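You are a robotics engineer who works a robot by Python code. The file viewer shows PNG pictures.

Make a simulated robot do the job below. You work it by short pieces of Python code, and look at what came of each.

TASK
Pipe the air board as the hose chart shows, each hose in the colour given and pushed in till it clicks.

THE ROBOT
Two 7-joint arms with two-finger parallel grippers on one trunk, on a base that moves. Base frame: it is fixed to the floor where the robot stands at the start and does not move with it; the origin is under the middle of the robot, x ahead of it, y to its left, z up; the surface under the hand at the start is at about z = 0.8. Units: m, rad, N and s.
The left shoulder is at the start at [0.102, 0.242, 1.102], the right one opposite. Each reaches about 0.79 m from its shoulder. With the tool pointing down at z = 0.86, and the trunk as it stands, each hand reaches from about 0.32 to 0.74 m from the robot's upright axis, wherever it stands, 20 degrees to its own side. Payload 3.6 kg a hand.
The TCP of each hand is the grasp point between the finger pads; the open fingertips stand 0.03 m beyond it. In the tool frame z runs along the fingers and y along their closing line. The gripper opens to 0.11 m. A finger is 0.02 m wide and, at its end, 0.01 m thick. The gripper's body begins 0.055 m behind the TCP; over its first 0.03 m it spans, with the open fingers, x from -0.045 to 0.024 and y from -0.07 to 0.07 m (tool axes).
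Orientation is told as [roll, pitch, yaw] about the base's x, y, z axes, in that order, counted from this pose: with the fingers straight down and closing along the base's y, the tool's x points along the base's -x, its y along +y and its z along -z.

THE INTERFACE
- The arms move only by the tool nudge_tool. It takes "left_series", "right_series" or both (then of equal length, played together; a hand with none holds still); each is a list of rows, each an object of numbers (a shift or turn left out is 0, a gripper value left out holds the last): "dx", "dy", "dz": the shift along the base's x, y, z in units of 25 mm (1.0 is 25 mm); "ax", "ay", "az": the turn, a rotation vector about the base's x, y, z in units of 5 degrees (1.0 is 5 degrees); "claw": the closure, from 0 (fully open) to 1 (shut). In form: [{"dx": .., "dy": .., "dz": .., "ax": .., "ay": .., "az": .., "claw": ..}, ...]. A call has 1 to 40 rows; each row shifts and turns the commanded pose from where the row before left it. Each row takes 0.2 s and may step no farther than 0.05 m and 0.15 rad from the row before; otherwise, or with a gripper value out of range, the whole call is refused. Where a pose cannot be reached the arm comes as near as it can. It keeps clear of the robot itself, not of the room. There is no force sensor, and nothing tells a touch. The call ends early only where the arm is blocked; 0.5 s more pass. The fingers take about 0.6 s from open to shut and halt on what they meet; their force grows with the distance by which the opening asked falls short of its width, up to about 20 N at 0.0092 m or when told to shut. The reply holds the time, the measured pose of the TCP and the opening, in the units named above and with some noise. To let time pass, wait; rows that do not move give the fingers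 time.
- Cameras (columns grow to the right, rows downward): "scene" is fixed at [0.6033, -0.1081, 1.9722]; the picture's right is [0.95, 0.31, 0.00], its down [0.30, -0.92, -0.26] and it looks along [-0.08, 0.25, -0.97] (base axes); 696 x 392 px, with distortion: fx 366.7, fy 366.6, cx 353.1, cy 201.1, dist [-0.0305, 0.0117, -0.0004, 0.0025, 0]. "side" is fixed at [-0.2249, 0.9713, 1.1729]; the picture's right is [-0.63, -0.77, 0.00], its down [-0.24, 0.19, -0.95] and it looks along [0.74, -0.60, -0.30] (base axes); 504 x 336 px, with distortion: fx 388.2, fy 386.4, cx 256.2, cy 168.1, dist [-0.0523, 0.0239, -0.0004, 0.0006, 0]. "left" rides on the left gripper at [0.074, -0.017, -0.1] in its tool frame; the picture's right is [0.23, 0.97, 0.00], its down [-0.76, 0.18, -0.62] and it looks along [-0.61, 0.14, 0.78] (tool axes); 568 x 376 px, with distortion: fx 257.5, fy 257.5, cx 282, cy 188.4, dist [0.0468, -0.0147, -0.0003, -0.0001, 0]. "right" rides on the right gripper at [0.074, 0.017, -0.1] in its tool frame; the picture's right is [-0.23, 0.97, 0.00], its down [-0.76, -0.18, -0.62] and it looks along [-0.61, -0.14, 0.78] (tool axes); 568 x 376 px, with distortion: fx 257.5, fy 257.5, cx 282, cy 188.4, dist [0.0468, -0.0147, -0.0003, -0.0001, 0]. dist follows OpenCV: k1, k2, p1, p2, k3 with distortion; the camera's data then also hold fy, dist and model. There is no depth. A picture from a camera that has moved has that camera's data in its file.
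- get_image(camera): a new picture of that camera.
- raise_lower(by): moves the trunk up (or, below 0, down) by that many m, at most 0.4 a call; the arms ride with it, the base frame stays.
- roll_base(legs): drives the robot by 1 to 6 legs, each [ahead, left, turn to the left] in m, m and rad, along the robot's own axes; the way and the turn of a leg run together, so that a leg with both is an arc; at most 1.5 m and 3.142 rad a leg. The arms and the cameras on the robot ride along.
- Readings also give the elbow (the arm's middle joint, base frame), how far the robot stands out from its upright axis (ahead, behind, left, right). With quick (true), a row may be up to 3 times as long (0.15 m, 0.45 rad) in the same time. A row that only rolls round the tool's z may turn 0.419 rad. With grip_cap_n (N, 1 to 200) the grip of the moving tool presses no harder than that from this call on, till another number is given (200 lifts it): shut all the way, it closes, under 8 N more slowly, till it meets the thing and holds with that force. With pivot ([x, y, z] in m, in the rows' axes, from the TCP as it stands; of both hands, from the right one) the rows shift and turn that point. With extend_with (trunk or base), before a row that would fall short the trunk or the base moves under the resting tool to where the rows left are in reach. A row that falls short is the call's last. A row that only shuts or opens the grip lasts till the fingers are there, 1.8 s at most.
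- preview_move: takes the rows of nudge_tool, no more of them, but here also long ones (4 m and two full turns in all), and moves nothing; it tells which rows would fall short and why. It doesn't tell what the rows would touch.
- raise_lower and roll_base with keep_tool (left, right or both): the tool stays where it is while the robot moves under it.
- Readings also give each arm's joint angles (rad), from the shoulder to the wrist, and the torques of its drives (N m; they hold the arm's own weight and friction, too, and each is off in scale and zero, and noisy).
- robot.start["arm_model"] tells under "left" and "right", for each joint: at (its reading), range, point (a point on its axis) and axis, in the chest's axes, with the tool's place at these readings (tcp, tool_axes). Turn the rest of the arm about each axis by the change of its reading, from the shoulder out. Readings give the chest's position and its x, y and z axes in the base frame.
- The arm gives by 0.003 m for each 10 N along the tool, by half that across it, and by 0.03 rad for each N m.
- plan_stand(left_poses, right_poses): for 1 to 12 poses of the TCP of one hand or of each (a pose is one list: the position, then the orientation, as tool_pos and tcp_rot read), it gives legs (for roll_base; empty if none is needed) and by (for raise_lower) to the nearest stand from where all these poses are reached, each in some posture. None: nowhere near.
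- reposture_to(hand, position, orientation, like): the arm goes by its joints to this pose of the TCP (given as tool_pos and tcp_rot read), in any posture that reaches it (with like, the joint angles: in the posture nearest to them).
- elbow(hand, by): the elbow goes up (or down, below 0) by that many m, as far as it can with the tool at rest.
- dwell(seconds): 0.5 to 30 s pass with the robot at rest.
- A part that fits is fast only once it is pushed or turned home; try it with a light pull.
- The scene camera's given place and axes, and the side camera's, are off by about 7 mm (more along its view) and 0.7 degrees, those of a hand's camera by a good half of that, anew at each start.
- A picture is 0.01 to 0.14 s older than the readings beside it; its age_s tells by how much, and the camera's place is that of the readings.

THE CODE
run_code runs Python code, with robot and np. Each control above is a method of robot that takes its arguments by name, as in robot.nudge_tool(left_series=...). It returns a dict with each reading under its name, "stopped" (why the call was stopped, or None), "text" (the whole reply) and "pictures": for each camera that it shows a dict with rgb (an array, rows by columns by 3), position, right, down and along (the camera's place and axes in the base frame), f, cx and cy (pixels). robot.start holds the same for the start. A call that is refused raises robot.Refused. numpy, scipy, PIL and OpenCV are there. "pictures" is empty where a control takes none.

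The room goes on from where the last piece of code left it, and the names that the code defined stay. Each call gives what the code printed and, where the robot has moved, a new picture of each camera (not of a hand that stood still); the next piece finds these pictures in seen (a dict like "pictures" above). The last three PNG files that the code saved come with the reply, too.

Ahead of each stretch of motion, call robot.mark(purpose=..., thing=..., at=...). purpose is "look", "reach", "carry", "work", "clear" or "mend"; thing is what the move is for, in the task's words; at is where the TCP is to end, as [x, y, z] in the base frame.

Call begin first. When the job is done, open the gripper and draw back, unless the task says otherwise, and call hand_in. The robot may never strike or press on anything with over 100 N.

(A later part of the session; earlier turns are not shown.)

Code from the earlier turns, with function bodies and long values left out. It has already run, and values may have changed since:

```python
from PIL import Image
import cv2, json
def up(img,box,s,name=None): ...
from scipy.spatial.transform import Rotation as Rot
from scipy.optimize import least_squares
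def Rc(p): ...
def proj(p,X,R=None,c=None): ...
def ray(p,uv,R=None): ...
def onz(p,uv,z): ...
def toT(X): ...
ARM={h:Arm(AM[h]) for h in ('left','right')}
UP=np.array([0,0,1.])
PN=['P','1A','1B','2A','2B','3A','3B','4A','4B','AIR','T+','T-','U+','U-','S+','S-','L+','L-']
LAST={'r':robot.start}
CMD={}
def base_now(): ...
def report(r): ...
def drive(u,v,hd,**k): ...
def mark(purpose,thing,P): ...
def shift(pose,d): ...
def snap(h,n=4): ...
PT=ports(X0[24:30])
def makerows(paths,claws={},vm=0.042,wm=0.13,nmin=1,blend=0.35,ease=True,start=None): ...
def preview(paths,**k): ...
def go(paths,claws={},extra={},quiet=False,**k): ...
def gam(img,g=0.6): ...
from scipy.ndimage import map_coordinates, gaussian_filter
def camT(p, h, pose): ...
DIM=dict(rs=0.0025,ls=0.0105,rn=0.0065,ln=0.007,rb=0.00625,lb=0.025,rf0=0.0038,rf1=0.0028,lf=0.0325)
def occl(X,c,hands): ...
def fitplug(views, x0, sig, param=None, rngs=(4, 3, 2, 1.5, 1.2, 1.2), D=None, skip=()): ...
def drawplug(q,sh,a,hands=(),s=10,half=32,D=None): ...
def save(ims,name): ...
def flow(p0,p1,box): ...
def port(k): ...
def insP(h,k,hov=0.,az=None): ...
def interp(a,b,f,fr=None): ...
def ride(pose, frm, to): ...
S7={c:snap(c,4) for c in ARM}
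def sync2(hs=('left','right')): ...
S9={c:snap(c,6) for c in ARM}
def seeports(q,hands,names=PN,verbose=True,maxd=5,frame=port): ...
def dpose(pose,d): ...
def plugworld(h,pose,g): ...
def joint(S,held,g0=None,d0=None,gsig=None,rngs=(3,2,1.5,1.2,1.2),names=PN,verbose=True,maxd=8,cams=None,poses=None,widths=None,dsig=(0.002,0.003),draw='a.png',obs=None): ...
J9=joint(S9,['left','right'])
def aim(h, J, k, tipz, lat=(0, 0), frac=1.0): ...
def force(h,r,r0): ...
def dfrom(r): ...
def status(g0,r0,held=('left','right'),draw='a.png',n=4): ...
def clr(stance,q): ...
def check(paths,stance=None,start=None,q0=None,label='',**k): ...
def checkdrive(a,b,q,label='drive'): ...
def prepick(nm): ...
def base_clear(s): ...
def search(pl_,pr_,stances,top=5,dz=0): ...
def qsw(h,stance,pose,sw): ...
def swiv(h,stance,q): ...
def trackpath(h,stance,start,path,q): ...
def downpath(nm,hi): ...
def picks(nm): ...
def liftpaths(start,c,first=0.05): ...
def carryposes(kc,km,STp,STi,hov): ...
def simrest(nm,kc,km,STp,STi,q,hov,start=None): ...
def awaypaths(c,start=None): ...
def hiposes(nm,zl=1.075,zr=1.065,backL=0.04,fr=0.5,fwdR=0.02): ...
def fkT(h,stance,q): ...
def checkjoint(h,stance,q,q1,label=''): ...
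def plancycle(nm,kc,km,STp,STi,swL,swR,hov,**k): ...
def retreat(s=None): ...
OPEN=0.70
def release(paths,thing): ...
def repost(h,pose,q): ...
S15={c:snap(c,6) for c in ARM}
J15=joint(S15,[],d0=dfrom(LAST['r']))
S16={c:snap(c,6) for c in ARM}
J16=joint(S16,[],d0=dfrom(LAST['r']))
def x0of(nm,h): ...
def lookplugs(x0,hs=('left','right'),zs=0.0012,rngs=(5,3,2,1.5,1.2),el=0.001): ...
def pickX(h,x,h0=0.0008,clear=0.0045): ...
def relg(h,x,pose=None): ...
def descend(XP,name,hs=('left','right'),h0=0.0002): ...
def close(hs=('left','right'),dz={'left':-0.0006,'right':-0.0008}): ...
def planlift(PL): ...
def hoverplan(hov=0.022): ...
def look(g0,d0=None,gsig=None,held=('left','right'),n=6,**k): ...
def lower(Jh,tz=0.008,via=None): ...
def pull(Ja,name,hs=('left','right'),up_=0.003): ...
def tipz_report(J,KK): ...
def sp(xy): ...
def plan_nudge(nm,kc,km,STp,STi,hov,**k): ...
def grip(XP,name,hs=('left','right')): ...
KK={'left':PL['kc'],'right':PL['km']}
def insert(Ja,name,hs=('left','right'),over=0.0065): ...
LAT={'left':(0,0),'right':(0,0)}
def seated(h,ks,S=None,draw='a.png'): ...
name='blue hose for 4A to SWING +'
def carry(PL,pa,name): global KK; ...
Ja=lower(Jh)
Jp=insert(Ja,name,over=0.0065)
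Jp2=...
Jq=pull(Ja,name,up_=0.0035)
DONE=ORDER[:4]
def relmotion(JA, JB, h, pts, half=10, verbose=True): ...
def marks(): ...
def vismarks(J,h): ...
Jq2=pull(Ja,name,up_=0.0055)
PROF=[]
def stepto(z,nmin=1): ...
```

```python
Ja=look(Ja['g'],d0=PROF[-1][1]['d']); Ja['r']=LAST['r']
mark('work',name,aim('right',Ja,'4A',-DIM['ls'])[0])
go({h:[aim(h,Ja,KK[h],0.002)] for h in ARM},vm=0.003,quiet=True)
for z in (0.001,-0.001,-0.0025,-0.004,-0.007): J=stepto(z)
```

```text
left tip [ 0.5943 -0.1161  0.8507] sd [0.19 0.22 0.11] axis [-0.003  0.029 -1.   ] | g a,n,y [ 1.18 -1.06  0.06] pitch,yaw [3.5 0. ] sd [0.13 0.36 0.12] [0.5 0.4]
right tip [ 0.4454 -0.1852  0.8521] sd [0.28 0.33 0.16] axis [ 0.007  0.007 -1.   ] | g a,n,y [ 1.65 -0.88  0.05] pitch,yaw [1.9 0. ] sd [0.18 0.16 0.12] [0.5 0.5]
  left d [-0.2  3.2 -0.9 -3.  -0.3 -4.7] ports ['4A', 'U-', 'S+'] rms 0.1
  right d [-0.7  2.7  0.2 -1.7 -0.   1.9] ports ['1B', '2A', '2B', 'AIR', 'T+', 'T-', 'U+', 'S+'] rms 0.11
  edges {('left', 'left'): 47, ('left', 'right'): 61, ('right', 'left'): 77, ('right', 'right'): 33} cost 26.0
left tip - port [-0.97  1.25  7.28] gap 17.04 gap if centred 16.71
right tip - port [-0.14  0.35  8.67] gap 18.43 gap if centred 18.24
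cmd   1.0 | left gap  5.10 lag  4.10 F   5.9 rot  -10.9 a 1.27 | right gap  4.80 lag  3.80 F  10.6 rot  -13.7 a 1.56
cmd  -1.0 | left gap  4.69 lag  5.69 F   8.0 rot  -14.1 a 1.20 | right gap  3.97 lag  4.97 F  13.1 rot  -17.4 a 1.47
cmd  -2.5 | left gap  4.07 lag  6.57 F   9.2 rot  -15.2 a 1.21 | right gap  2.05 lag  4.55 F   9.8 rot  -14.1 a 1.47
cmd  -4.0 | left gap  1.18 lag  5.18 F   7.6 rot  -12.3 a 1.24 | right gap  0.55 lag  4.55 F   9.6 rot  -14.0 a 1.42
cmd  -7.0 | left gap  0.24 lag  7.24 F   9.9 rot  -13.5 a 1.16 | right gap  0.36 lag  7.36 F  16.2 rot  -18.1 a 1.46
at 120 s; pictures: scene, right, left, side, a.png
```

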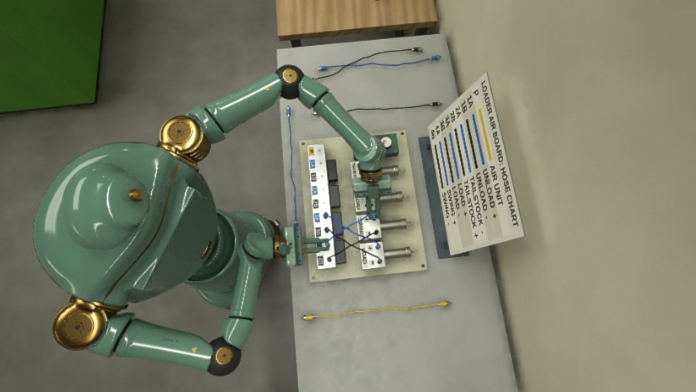

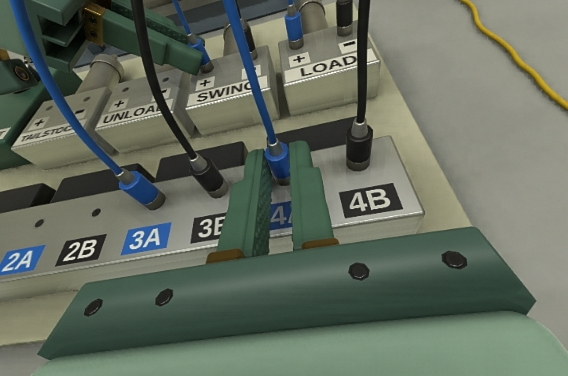

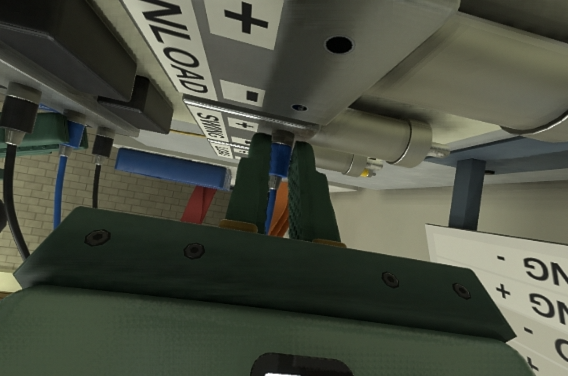

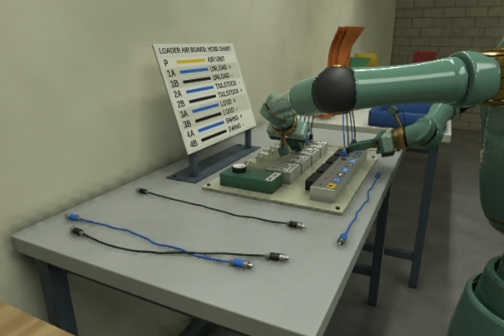

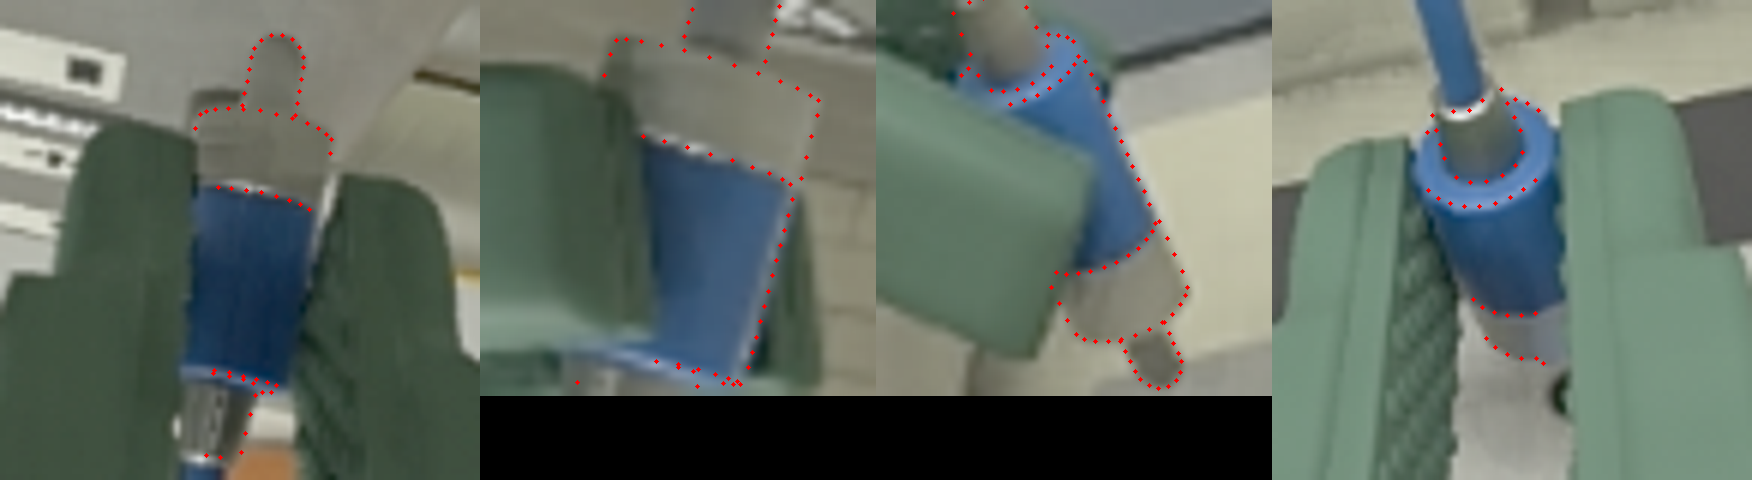

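```python
J=stepto(-0.014)
def gaps(J,h,ks,draw=None):
    q=J['Q'][h]; hd=[(J['pose'][c],LAST['r'][c+'_grip_width']) for c in ARM]; ims=[]; out={}
    for k in ks:
        Y=(port(k)-q['position'])@Rc(q); uv=proj(q,port(k)+UP*0.012)[0]
        if Y[2]<0.04 or not(10<uv[0]<558 and 10<uv[1]<300): continue
        x,sd,c=fitplug([(q,hd)],[0,0,0],[0.0002,0.0002,0.003],param=lambda x:(port(k)+x,-UP),rngs=(2,1.5,1.2),skip=('s','t','f','fh'))
        print(' ',h,k,'gap mm',round(x[2]*1000,2),'+-',round(sd[2]*1000,2),c[1]); ims.append(drawplug(q,port(k)+x,-UP,hd,s=6,half=25)); out[k]=x[2]
    if ims and draw: save(ims,draw)
    return out
gaps(J,'left',['3B','4A','4B'],'a.png'); gaps(J,'right',['3A','3B','4A','4B','S-','L+','L-'],'b.png')
```

```text
cmd -14.0 | left gap  0.35 lag 14.35 F  23.2 rot  -31.6 a 0.53 | right gap -4.74 lag  9.26 F  20.1 rot  -33.2 a 1.81
  left 3B gap mm 0.62 +- 0.05 37
  left 4A gap mm 0.02 +- 0.09 33
  left 4B gap mm 1.12 +- 0.07 67
  right 3A gap mm 0.38 +- 0.16 57
  right 3B gap mm -0.03 +- 0.21 56
  right 4A gap mm 0.28 +- 0.22 25
  right 4B gap mm 0.98 +- 0.22 70
  right S- gap mm 0.54 +- 0.18 44
  right L+ gap mm 0.63 +- 0.13 56
  right L- gap mm 0.25 +- 0.13 38
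at 121 s; pictures: scene, right, side, a.png
```

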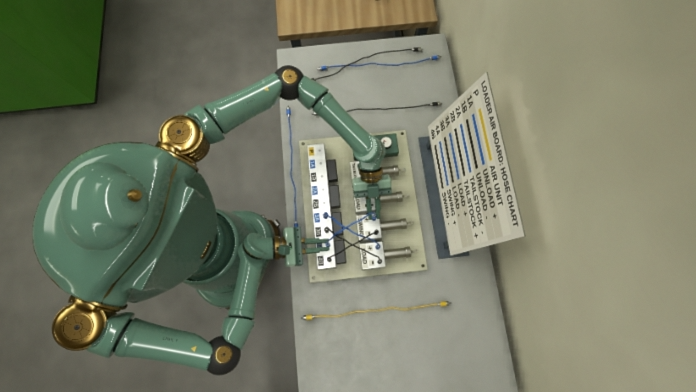

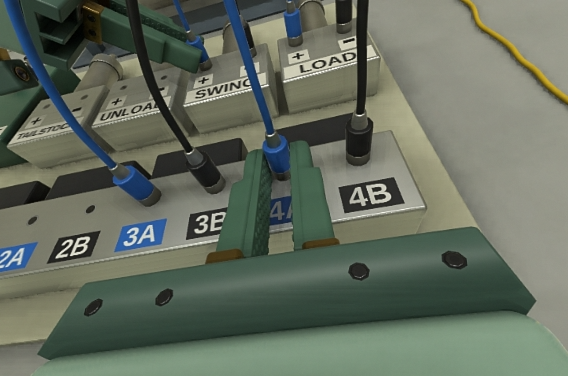

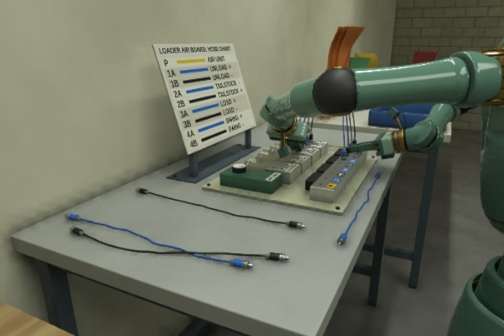

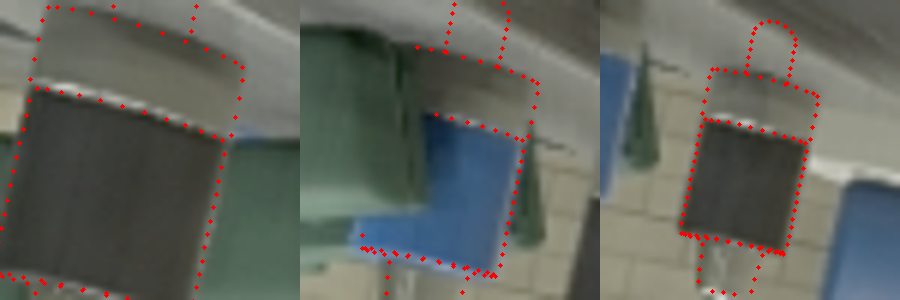

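```python
mark('work',name,CMD['right'][0]+UP*0.011)
r=go({'left':[aim('left',Ja,'S+',-DIM['ls']+0.0013)],'right':[aim('right',Ja,'4A',-DIM['ls']-0.0032)]},nmin=2)
g_=dict(Ja['g']); g_['right']=Ja['g']['right']+np.array([-0.005,0,0,0,0]); g_['left']=Ja['g']['left']+np.array([-0.0006,0,0,0,0])
Jq=status(g_,Ja['r'])
```

```text
t 121.9 base [ -0.083  -0.086 -27.637] chest [0.0428, -0.1158, 1.1097]
  left [ 0.5942 -0.0957  0.8744]  rd-cmd [-1.2  0.1 -3.2] cam-cmd [-0.6  1.1 -1. ] rot [-0.16  0.16 -0.28] w 0.0125 q [ 1.68  1.09 -1.73  1.46  2.56 -0.89 -0.91]
  right [ 0.418  -0.1858  0.865 ]  rd-cmd [-1.   2.5  0.5] cam-cmd [ 0.1  2.6 -0.8] rot [0.07 0.23 0.2 ] w 0.0134 q [ 1.45  0.01 -1.87  1.81  0.35 -1.61 -0.96]
left tip [ 0.5953 -0.1173  0.834 ] sd [0.31 0.43 0.13] axis [-0.008  0.022 -1.   ] | g a,n,y [ 0.5  -1.18  0.12] pitch,yaw [4.8 0. ] sd [0.14 0.34 0.19] [0.9 0.5]
right tip [ 0.4444 -0.186   0.8346] sd [0.38 0.41 0.39] axis [-0.045 -0.001 -0.999] | g a,n,y [-3.76 -1.53  0.23] pitch,yaw [4.4 0.2] sd [0.3  0.26 0.11] [0.6 0.5]
  left d [ 0.1  2.8 -2.5 -4.2  7.6 -5.7] ports ['U+', 'U-'] rms 0.06
  right d [-1.2  2.4 -1.1  0.1  1.   2.1] ports ['2A', '2B', 'T-', 'U+', 'U-'] rms 0.1
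  edges {('left', 'left'): 20, ('left', 'right'): 43, ('right', 'left'): 45, ('right', 'right'): 42} cost 23.7
left tip - port [-0.03  0.03 -9.42] gap 0.34 gap if centred 0.39
right tip - port [-1.2  -0.48 -8.87] gap 0.89 gap if centred -0.19
left force on hand [ 1.2 -3.  -4.7]
right force on hand [ 0.4  0.5 -3.7]
at 122 s; pictures: scene, side, a.png
```

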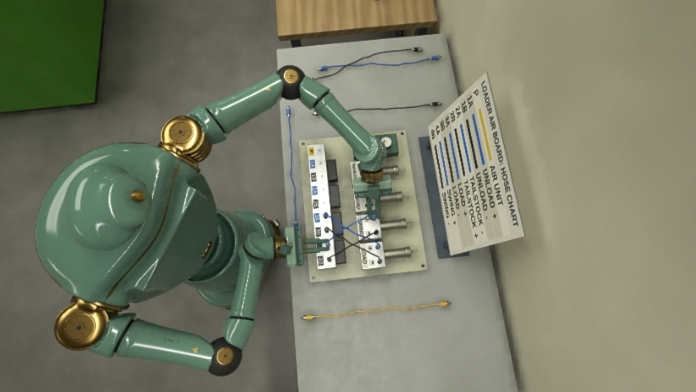

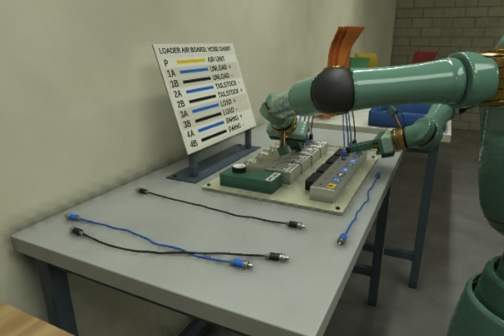

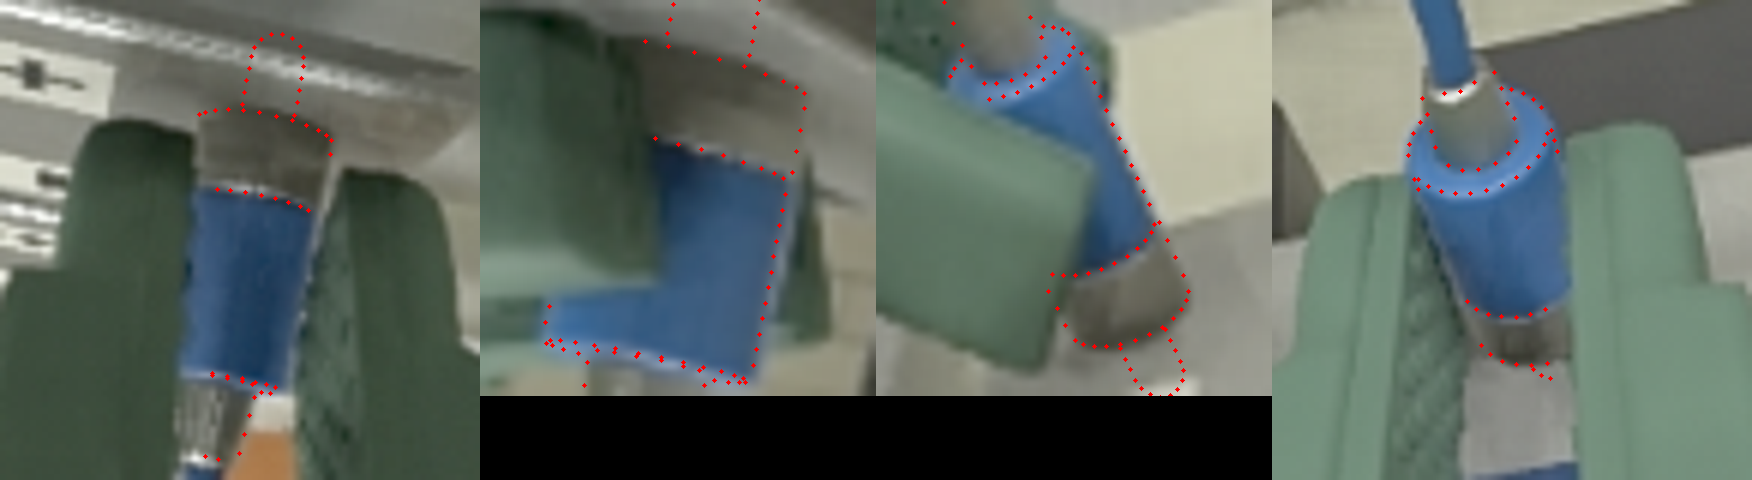

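```python
dR=Ja['d']['right']; t4=insP('right','4B',0.0015); t4=(t4[0]-dR[:3],Rot.from_rotvec(-dR[3:]).as_matrix()@t4[1])
sL=CMD['left']; sR=CMD['right']
pa={'left':[shift(sL,(0,0.02,0.02)),shift(sL,(0.005,0.045,0.05)),shift(sL,(0.01,0.06,0.07))],'right':[shift(sR,(-0.028,0,0.008)),shift(t4,(-0.028,0,0.002)),t4]}
mark('mend','black hose for 4B to SWING -',t4[0])
rows,poses=makerows(pa,vm=0.018,blend=0.25)
r=robot.nudge_tool(**{h+'_series':[{'claw':OPEN}]+rows[h] for h in rows})
for h in rows: CMD[h]=poses[h][-1]
report(r)
S,J=seated('right',['3A','3B','4A','4B','S+','S-','L+','L-'])
print(J['d']['right']*1000); s_,a_=plugworld('right',J['pose']['right'],np.zeros(5)); print('nominal grasp vs port',((s_-port('4B'))*1000).round(1))
gaps(J,'left',['3B','4A','4B','S+']); r4=r; J4=J
```

```text
t 124.4 base [ -0.083  -0.086 -27.637] chest [0.0449, -0.1143, 1.1079]
  left [ 0.6049 -0.0367  0.9474]  rd-cmd [-0.5 -0.8 -0.2] cam-cmd [-0.6  2.   1. ] rot [-0.02  0.19 -0.23] w 0.033 q [ 1.86  1.23 -1.74  1.46  2.66 -1.14 -0.82]
  right [ 0.421  -0.2314  0.8685]  rd-cmd [0.6 1.9 0.1] cam-cmd [ 0.2  1.5 -1. ] rot [-0.2  -0.02  0.24] w 0.033 q [ 1.52  0.14 -1.88  1.88  0.37 -1.53 -0.98]
ports seen ['2B', 'U+', 'U-']
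3A gap mm 0.3 +- 0.11 (np.float64(21.219880111568443), 58)
3B gap mm 0.06 +- 0.13 (np.float64(11.333562051163087), 57)
4A gap mm 1.04 +- 0.16 (np.float64(5.021915950916354), 33)
4B gap mm 0.25 +- 0.19 (np.float64(6.182987784116332), 38)
S+ gap mm 0.27 +- 0.09 (np.float64(19.57859239485641), 57)
S- gap mm 0.68 +- 0.09 (np.float64(18.45692634619381), 57)
L+ gap mm 0.2 +- 0.13 (np.float64(18.795383103783223), 37)
L- gap mm 0.24 +- 0.1 (np.float64(6.883769287956181), 54)
[-0.4854  2.4693 -0.6918 -3.7029 -0.8938  3.1935]
nominal grasp vs port [ 0.2 -0.2  0.6]
  left 3B gap mm 0.12 +- 0.11 54
  left 4A gap mm -0.22 +- 0.15 46
  left 4B gap mm 0.17 +- 0.13 35
  left S+ gap mm 0.48 +- 0.13 56
at 124 s; pictures: scene, right, left, side
```

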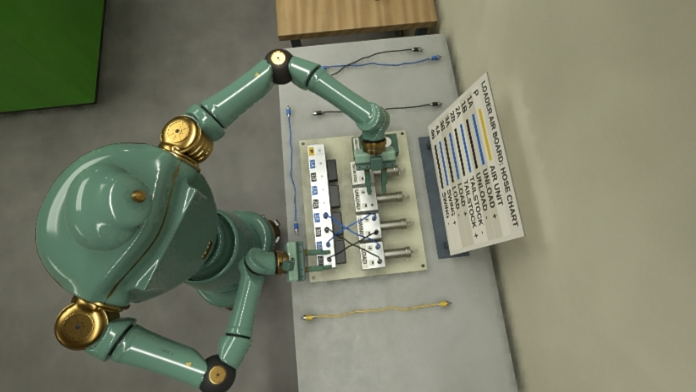

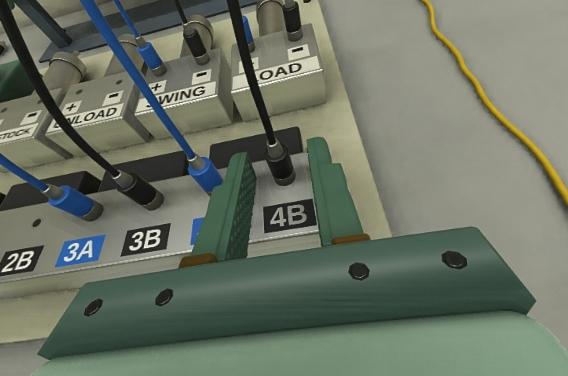

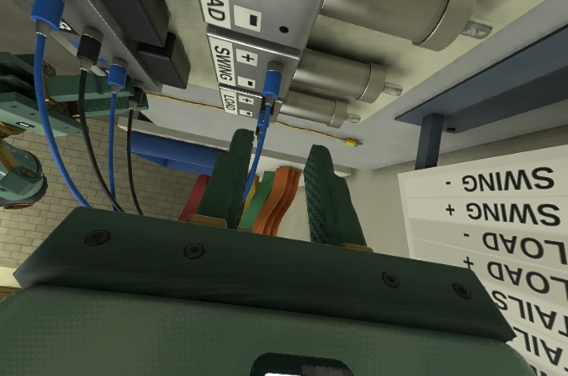

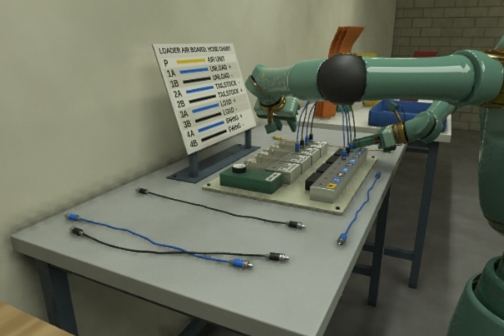

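```python
KK={'left':'S+','right':'4B'}
r=robot.nudge_tool(right_series=[{'claw':1.0}]); LAST['r']=r; r4=r
Jb=status({'right':np.zeros(5)},r4,held=('right',),draw=None)
r=go({'right':[shift(CMD['right'],(0,0,-0.0078))]},vm=0.003)
Jc=status(Jb['g'],r4,held=('right',))
relmotion(Jb,Jc,'right',vismarks(Jb,'right')); print(flow(Jb['S']['right'],Jc['S']['right'],(268,140,288,176)))
print('left cam flow of 4B',flow(Jb['S']['left'],Jc['S']['left'],(128,85,146,112)),'4A',flow(Jb['S']['left'],Jc['S']['left'],(106,56,130,95)))
```

```text
right tip [ 0.4449 -0.2317  0.8358] sd [0.38 0.46 0.33] axis [-0.003 -0.002 -1.   ] | g a,n,y [-0.74  0.34  0.15] pitch,yaw [ 0.1 -0.1] sd [0.37 0.27 0.15] [0.7 0.5]
  left d [ 0.6  3.6  0.1 -0.6 12.1 -0.8] ports ['3B', 'U-'] rms 0.06
  right d [-1.   1.7  0.1 -5.9  0.7  5.5] ports ['2B', 'U+', 'U-'] rms 0.02
  edges {('left', 'right'): 43, ('right', 'right'): 34} cost 13.1
right tip - port [-0.77 -1.16 -7.62] gap 2.14 gap if centred 0.78
right force on hand [-0. -0. -0.]
t 125.9 base [ -0.083  -0.086 -27.637] chest [0.0419, -0.1158, 1.109]
  left [ 0.6032 -0.035   0.9488]  rd-cmd [-2.2  0.9  1.2] cam-cmd [-0.7 -0.4  1.7] rot [-0.12  0.19 -0.28] w 0.033 q [ 1.85  1.23 -1.74  1.46  2.66 -1.14 -0.82]
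  right [ 0.4204 -0.2316  0.8666]  rd-cmd [0.1 1.7 6. ] cam-cmd [-0.5  2.3  6.4] rot [-0.28 -1.03  0.23] w 0.013 q [ 1.51  0.14 -1.88  1.88  0.34 -1.53 -0.97]
right tip [ 0.4454 -0.2305  0.8339] sd [0.47 0.61 0.63] axis [ 0.008 -0.002 -1.   ] | g a,n,y [-0.71  0.3   0.05] pitch,yaw [0.6 0. ] sd [0.51 0.37 0.17] [0.7 0.5]
  left d [-0.8  2.5 -0.2 -0.2  2.9 -5.4] ports ['U-'] rms 0.01
  right d [ -1.    2.8   5.5  -3.8 -18.6   3.6] ports ['2B', 'U+', 'U-'] rms 0.02
  edges {('left', 'right'): 33, ('right', 'right'): 27} cost 10.6
right tip - port [-0.32  0.03 -9.54] gap 0.22 gap if centred -0.3
right force on hand [-2.  -2.2 13.4]
right 19 patches rms 0.25 rot mrad [  0.2 -17.5  -0.5] collar moved mm [-0.09 -0.14 -0.65]
[-0.0534 -0.0023]
left cam flow of 4B [ 0.4609 -0.4855] 4A [ 0.9839 -0.2087]
at 126 s; pictures: scene, right, side, a.png
```

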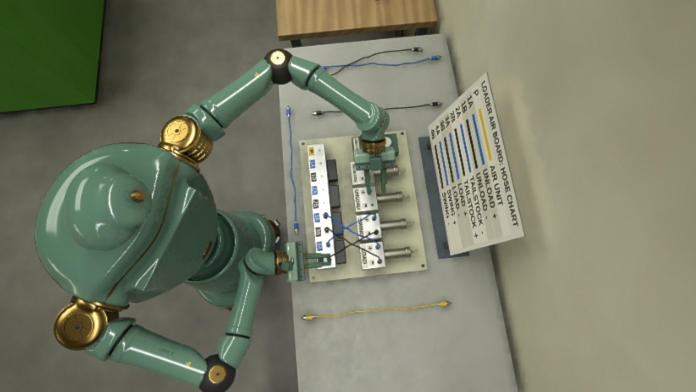

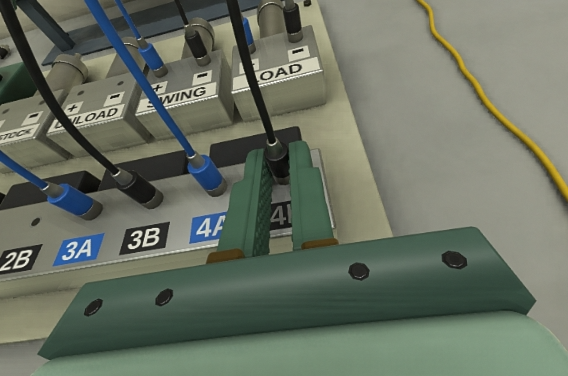

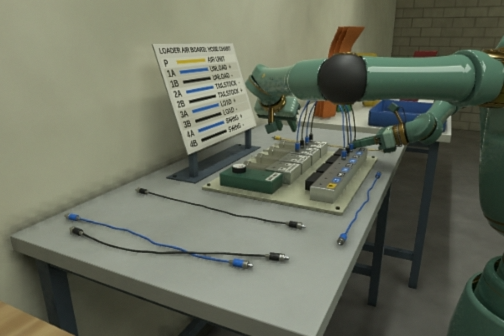

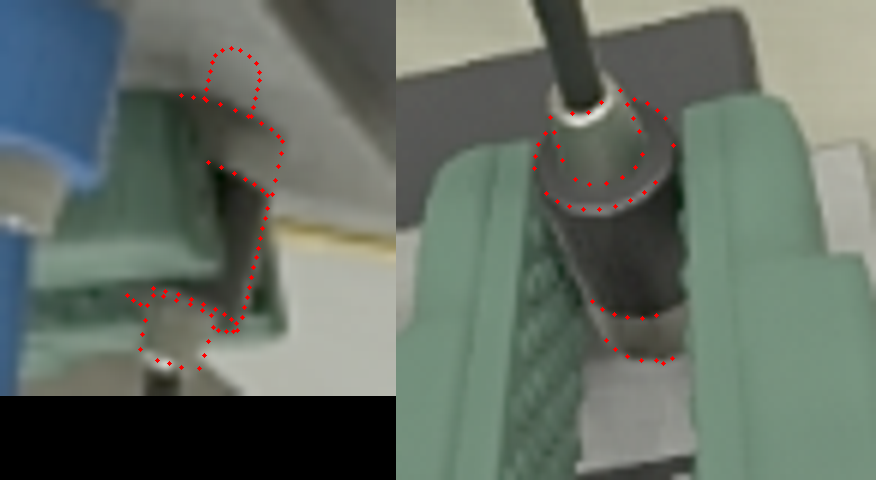

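```python
def plan_nudge(nm,kc,km,STp,STi,hov,vminL=None,vminR=None,leftfree=False,**k):
    b=base_now(); hi=hiposes(nm,**k); pre=prepick(nm); pk=picks(nm); c={h:ride(hi[h],STp,b) for h in ARM}; rt=retreat()
    if vminL is not None and c['left'][0][1]<vminL: c['left']=shift(c['left'],(0,vminL-c['left'][0][1],0))
    if vminR is not None and c['right'][0][1]<vminR: c['right']=shift(c['right'],(0,vminR-c['right'][0][1],0))
    hi={h:ride(c[h],b,STp) for h in ARM}; dp=downpath(nm,hi)
    away={h:rt[h]+[c[h]] for h in ARM}
    away['left']=[rt['left'][0],interp(shift(CMD['left'],(0.01,0.07,0.075)),c['left'],0.0,0.12),c['left']]
    if leftfree: away['left']=[interp(CMD['left'],c['left'],f) for f in (0.1,0.3,1)]
    print({h:c[h][0].round(3) for h in ARM})
    q=check(away,label='away'); checkdrive(b,STp,q)
    q=check({h:dp[h]+[pk[h]] for h in ARM},stance=STp,start=hi,q0=q,label='down'); print([round(swiv(h,STp,q[h])) for h in ARM],q)
    simrest(nm,kc,km,STp,STi,q,hov)
    return dict(nm=nm,kc=kc,km=km,STp=STp,STi=STi,hov=hov,hi=hi,c=c,dp=dp,pre=pre,away=away)
_c=CMD['right']; CMD['right']=shift(_c,(0,0,0.006))
PL=plan_nudge('L4','U-','1B',(0.025,0.55,-20),(-0.08,port('1B')[1]+0.085,-22),0.12,vminL=-0.04,zl=0.985,zr=0.97,fr=0.6,backL=0.04,leftfree=True)
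CMD['right']=_c
def ortho(q,u0,u1,v0,v1,res=0.0004):
    U,V=np.meshgrid(np.arange(u1,u0,-res),np.arange(v1,v0,-res),indexing='ij'); uv=proj(q,np.c_[U.ravel(),V.ravel(),np.full(U.size,port('2B')[2])])
    return np.stack([map_coordinates(q['rgbf'][...,k],[uv[:,1],uv[:,0]],order=3,mode='constant') for k in range(3)],-1).reshape(U.shape+(3,))
REFS={}
for nm_,S_,pose in (('S9',S9,J9['pose']),('S15',S15,J15['pose']),('S16',S16,J16['pose'])):
    Jr=joint({'right':S_['right']},[],poses=pose,widths={'left':0.033,'right':0.033 if nm_!='S9' else 0.013},verbose=False,dsig=(0.003,0.005)); REFS[nm_]=Jr['Q']['right']; print(nm_,list(Jr['OB']['right']))
Image.fromarray(np.clip(np.vstack([ortho(REFS[k],0.39,0.62,-0.28,0.17) for k in ('S9','S15')]+[ortho(REFS['S16'],0.39,0.47,-0.28,0.17)]),0,255).astype(np.uint8)).save('a.png')
```

```text
{'left': array([ 0.632, -0.04 ,  0.985]), 'right': array([ 0.333, -0.271,  0.97 ])}
away 19 rows; arms,chart,archL,archR,torso,mL,mR [0.197 0.134 0.027 0.001 0.039 0.23  0.304] at [18  0 18  0  6  0  8] end [0.197 0.153 0.027 0.1   0.115 0.594 0.606]
drive [0.197 0.126 0.027 0.058 0.115 0.594 0.606]
down 8 rows; arms,chart,archL,archR,torso,mL,mR [0.074 0.269 0.563 0.269 0.122 0.628 0.341] at [5 7 6 0 0 0 5] end [0.083 0.269 0.564 0.281 0.182 0.727 0.42 ]
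[104, -96] {'left': array([ 1.6766,  0.4334, -1.8382,  1.1107,  1.0667, -1.0452, -1.495 ]), 'right': array([ 1.6411,  0.0188, -1.6613,  1.3899,  2.3915, -2.0857, -1.6125])}
lift 19 rows; arms,chart,archL,archR,torso,mL,mR [0.071 0.235 0.499 0.267 0.055 0.574 0.399] at [ 1 18 18 14 18 18  1] end [0.072 0.235 0.499 0.271 0.055 0.574 0.476]
drive [0.072 0.119 0.042 0.11  0.055 0.574 0.476]
ins 4 rows; arms,chart,archL,archR,torso,mL,mR [0.072 0.121 0.034 0.089 0.058 0.597 0.45 ] at [3 3 2 2 0 0 3] end [0.072 0.121 0.036 0.09  0.073 0.674 0.45 ]
ins sw [84, -100] [ 1.57  0.46 -1.45  1.07  2.19 -1.01 -0.53] [ 1.53  0.05 -1.91  1.89  0.5  -1.77 -0.82]
S9 ['1A', '1B', '2A', '2B', '4A', '4B', 'AIR', 'T+', 'T-', 'U+', 'U-', 'S-', 'L+', 'L-']
S15 ['P', '1A', '1B', '2A', '2B', '4B', 'AIR', 'T+', 'T-', 'U+', 'U-', 'S+', 'S-', 'L+']
S16 ['P', '1A', '1B', '2A', '2B', '3A', '4A', '4B']
at 126 s; pictures: a.png
```

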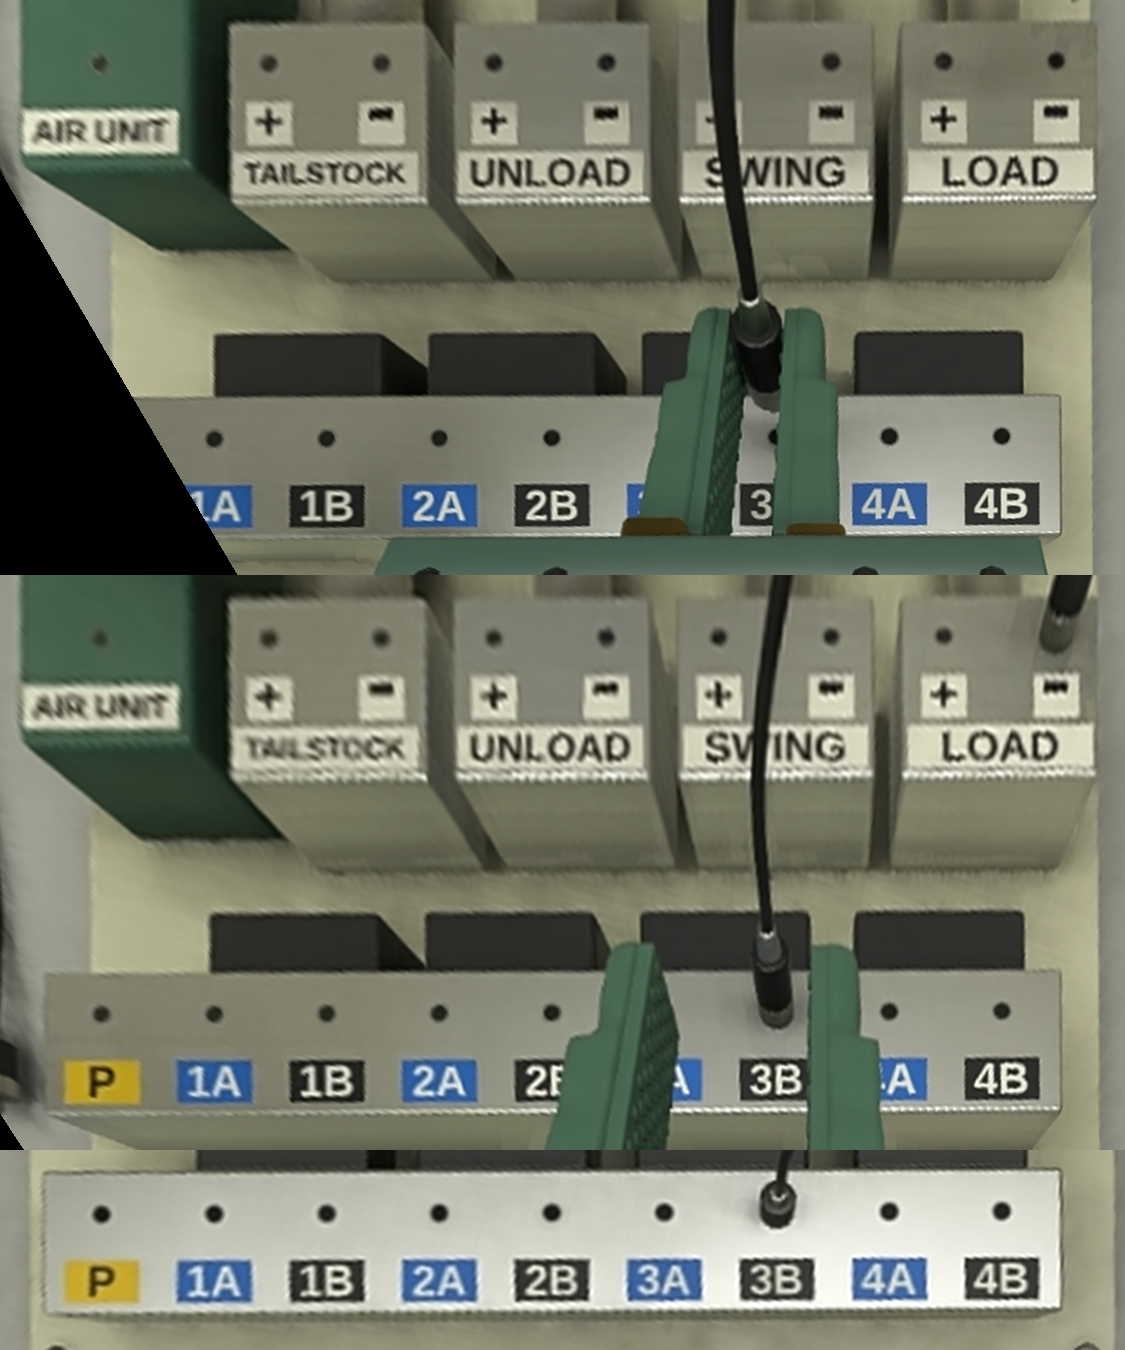

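```python
LM={}
for k in PN[:9]: LM['l'+k]=(port(k)+[-0.0275,0,0],(0.0075,0.013),'S9' if k in('1B','2A','2B','4A','4B') else 'S15' if k in('P','1A','3B') else 'S16')
for k in PN[10:]: LM['l'+k]=(port(k)+[-0.023,0,0],(0.007,0.0075),'S15' if k=='S+' else 'S9')
for k in ('T+','T-','U+','U-','S-','L+','L-'): LM['n'+k]=(port(k)+[-0.0443,-0.007 if k[1]=='+' else 0.007,0],(0.0062,0.014),'S9')
LM['nA1']=(port('AIR')+[-0.028,0.014,0],(0.0065,0.013),'S9'); LM['nA2']=(port('AIR')+[-0.028,-0.014,0],(0.0065,0.013),'S9')
def port(k): return LM[k][0] if k in LM else toT(PT[k])[0]
def patch(q,C,hw,m=0.,res=0.0004):
    nu=int(round((hw[0]+m)/res)); nv=int(round((hw[1]+m)/res)); U,V=np.meshgrid(np.arange(-nu,nu+1)*res,np.arange(-nv,nv+1)*res,indexing='ij')
    uv=proj(q,C+np.c_[U.ravel(),V.ravel(),np.zeros(U.size)])
    if uv.min()<1 or uv[:,0].max()>566 or uv[:,1].max()>374: return None
    if 'gr' not in q: q['gr']=q['rgbf'][...,:2].mean(2)
    return gaussian_filter(map_coordinates(q['gr'],[uv[:,1],uv[:,0]],order=1).reshape(U.shape),1.3).astype(np.float32)
LREF={k:patch(REFS[v[2]],v[0],v[1]) for k,v in LM.items()}
def seelabels(q,hands,m=0.004):
    out={}
    for k,(C,hw,_) in LM.items():
        Y=(C-q['position'])@Rc(q)
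        if Y[2]<0.05 or np.hypot(Y[0],Y[1])/Y[2]>1.3 or LREF[k] is None: continue
        if not occl(C+np.array([[a*hw[0],b*hw[1],0] for a in(-1,1) for b in(-1,0,1)]),q['position'],hands).all(): continue
        a=patch(q,C,hw,m)
        if a is None: continue
        c=cv2.matchTemplate(a,LREF[k],cv2.TM_CCOEFF_NORMED); i,j=np.unravel_index(c.argmax(),c.shape)
        if c[i,j]<0.88 or not(0<i<c.shape[0]-1 and 0<j<c.shape[1]-1): continue
        s=lambda a,b,c_:0.5*(a-c_)/(a-2*b+c_)
        d=np.array([i+s(*c[i-1:i+2,j])-(c.shape[0]-1)/2,j+s(*c[i,j-1:j+2])-(c.shape[1]-1)/2,0])*0.0004; out[k]=proj(q,C+d)[0]
    return out
_seeports=seeports
def seeports(q,hands,names=PN,verbose=True,maxd=5,frame=None):
    used=[k for d in DONE for k in d]; out=_seeports(q,hands,[k for k in names if k not in used],verbose,maxd,port)
    if q['cam']=='right': out.update(seelabels(q,hands,0.006 if maxd>3 else 0.002))
    return out
Jt=status(Jb['g'],r4,held=('right',),draw=None)
print({k:(proj(Jt['Q']['right'],port(k))[0]-v).round(2).tolist() for k,v in Jt['OB']['right'].items()})
r=go({'right':[shift(CMD['right'],(0,0,0.0062))]},nmin=1,quiet=True)
pv=preview(PL['away']); assert 'every row is in reach' in pv['text']
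r=release(PL['away'],'black hose for 4B to SWING -'); assert not r['stopped']
name='black hose for 1B to UNLOAD -'
mark('reach',name,PL['pre']['right'][0])
r=drive(*PL['STp']); sync2()
PL['dp']=downpath(PL['nm'],dict(CMD))
q=check({h:PL['dp'][h]+[picks(PL['nm'])[h]] for h in ARM},label='down'); _=preview({h:PL['dp'][h]+[picks(PL['nm'])[h]] for h in ARM})
```

```text
right tip [ 0.4452 -0.2308  0.8341] sd [0.41 0.32 0.5 ] axis [ 0.006 -0.003 -1.   ] | g a,n,y [-0.6   0.22  0.04] pitch,yaw [0.7 0. ] sd [0.5  0.36 0.16] [0.7 0.5]
  left d [-0.8  2.7 -0.1 -0.7  3.4 -5.1] ports ['U-'] rms 0.01
  right d [ -1.2   2.6   5.8  -4.5 -18.4   3.2] ports ['2B', 'U+', 'U-', 'l3A', 'l3B', 'lT-', 'lU-', 'lS-', 'lL-', 'nU-', 'nS-', 'nL-'] rms 0.07
  edges {('left', 'right'): 32, ('right', 'right'): 28} cost 13.3
right tip - port [-0.48 -0.23 -9.35] gap 0.41 gap if centred -0.36
right force on hand [-2.  -2.2 13.4]
{'2B': [0.01, 0.02], 'U+': [-0.13, 0.05], 'U-': [-0.15, 0.15], 'l3A': [0.02, -0.11], 'l3B': [-0.06, 0.1], 'lT-': [0.03, -0.0], 'lU-': [0.04, -0.02], 'lS-': [0.03, -0.03], 'lL-': [-0.01, -0.02], 'nU-': [0.06, -0.06], 'nS-': [0.04, -0.06], 'nL-': [0.03, 0.04]}
19 rows every row is in reach
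t 132.0 base [ -0.083  -0.086 -27.637] chest [0.0437, -0.1159, 1.1068]
  left [ 0.6325 -0.0405  0.9863]  rd-cmd [ 0.1 -0.5  1.3] cam-cmd [0.  1.7 0.1] rot [0.19 0.07 0.01] w 0.033 q [ 2.04  1.15 -1.8   1.93  1.32 -1.37 -1.56]
  right [ 0.3316 -0.2692  0.9701]  rd-cmd [-1.7  2.3  0.1] cam-cmd [-0.5  1.  -0.9] rot [-0.01 -0.08  0.07] w 0.033 q [ 1.87  0.21 -1.48  1.91  2.02 -1.94 -1.31]
t 136.6 base [  0.03    0.569 -19.844] chest [-0.1254, 0.5375, 1.107]
  left [0.7327 0.7071 0.9845]  rd-cmd [ 0.3 -1.4 -0.6] cam-cmd [0. 0. 0.] rot [0. 0. 0.] w 0.033 q [ 2.04  1.15 -1.8   1.93  1.32 -1.37 -1.56]
  right [0.4672 0.4396 0.9694]  rd-cmd [-0.2 -0.7  2.1] cam-cmd [0. 0. 0.] rot [0. 0. 0.] w 0.033 q [ 1.87  0.21 -1.48  1.91  2.02 -1.94 -1.31]
down 8 rows; arms,chart,archL,archR,torso,mL,mR [0.074 0.269 0.563 0.278 0.122 0.626 0.345] at [5 7 6 2 0 0 5] end [0.083 0.269 0.564 0.281 0.189 0.724 0.475]
8 rows every row is in reach
at 137 s; pictures: scene, right, left, side
```

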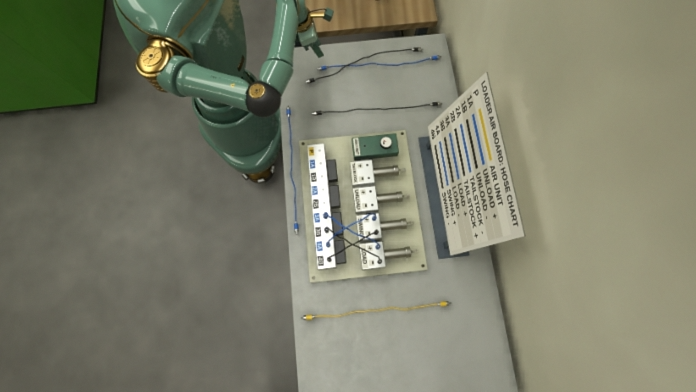

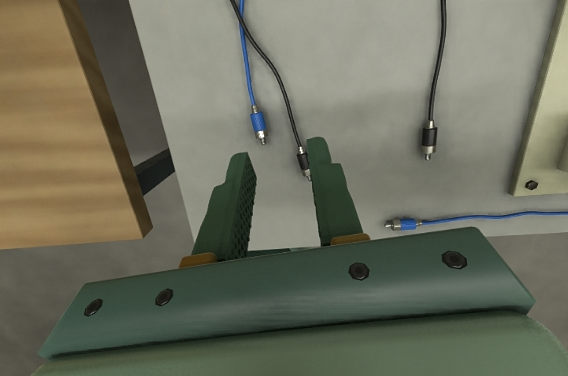

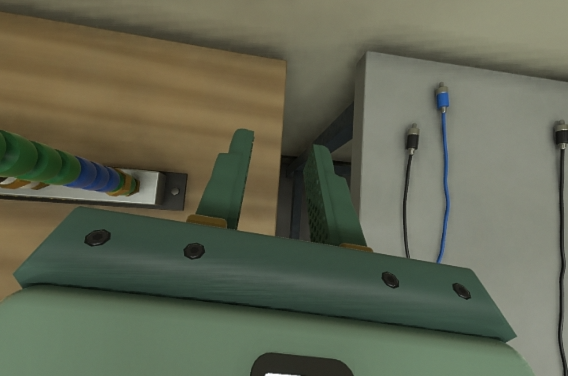

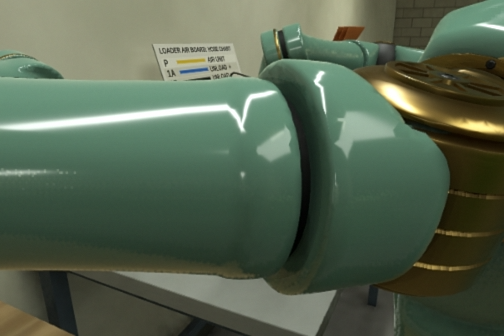

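```python
SL={c:snap(c,4) for c in ARM}; q=camT(SL['left'],'left',CMD['left'])
for z in (0.75,0.78,0.8): print(z,onz(q,[[128,183],[186,190],[286,60],[275,230]],z).round(3).tolist())
c0=onz(q,[128,183],0.79)[0]; d=ray(q,[2,153])[0]; t=(c0[:2]-q['position'][:2])@d[:2]/(d[:2]@d[:2]); print('column at',c0,'ray at edge',q['position']+t*d)
print('elbow',toT(LAST['r']['left_elbow']),q['position'])
up(gam(SL['left']['rgb']),(0,100,220,240),6,'a.png'); up(gam(S7['right']['rgb']),(0,0,100,100),1)
```

```text
0.75 [[0.746, 0.87, 0.75], [0.743, 0.799, 0.75], [0.948, 0.678, 0.75], [0.698, 0.676, 0.75]]
0.78 [[0.744, 0.858, 0.78], [0.741, 0.793, 0.78], [0.929, 0.682, 0.78], [0.7, 0.68, 0.78]]
0.8 [[0.742, 0.85, 0.8], [0.74, 0.789, 0.8], [0.916, 0.685, 0.8], [0.701, 0.683, 0.8]]
column at [0.7428 0.8539 0.79  ] ray at edge [0.7404 0.8544 0.946 ]
elbow [[0.4474 0.9642 1.1323]] [0.7163 0.725  1.1096]
at 137 s; pictures: a.png
```

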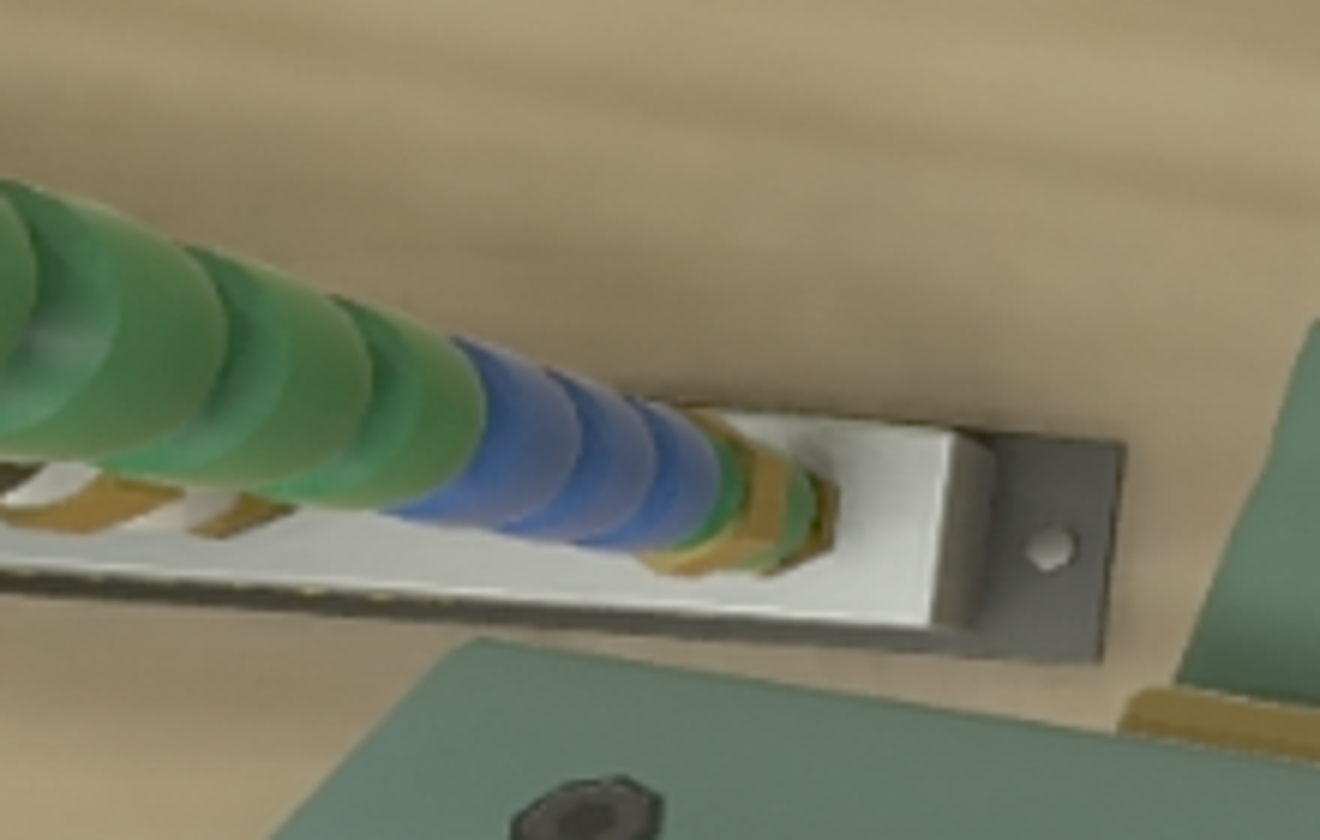

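```python
r=go({h:PL['dp'][h] for h in ARM})
XP=lookplugs({h:x0of('L4',h) for h in ARM})
```

```text
t 138.6 base [  0.03    0.568 -19.844] chest [-0.1256, 0.5378, 1.1078]
  left [0.7921 0.5122 0.8883]  rd-cmd [-0.2  0.2 -0.8] cam-cmd [-0.9  1.5  0.2] rot [ 0.29  0.21 -0.05] w 0.033 q [ 1.78  0.47 -1.81  1.3   1.17 -1.25 -1.4 ]
  right [0.4407 0.4208 0.8948]  rd-cmd [-1.9 -0.7  2.4] cam-cmd [-0.5 -0.9  1.6] rot [0.29 0.01 0.11] w 0.033 q [ 1.79  0.1  -1.65  1.51  2.56 -2.13 -1.56]
left plug [0.8451 0.5078 0.806 ] [-5.2  0. ] sd [ 0.31  0.24  0.97 12.44  1.  ] (np.float64(9.384749437810587), 62)
right plug [0.4198 0.417  0.8061] [193.4   0. ] sd [0.41 0.09 0.5  5.11 1.  ] (np.float64(10.19557923687481), 88)
at 139 s; pictures: scene, right, left, side, a.png
```

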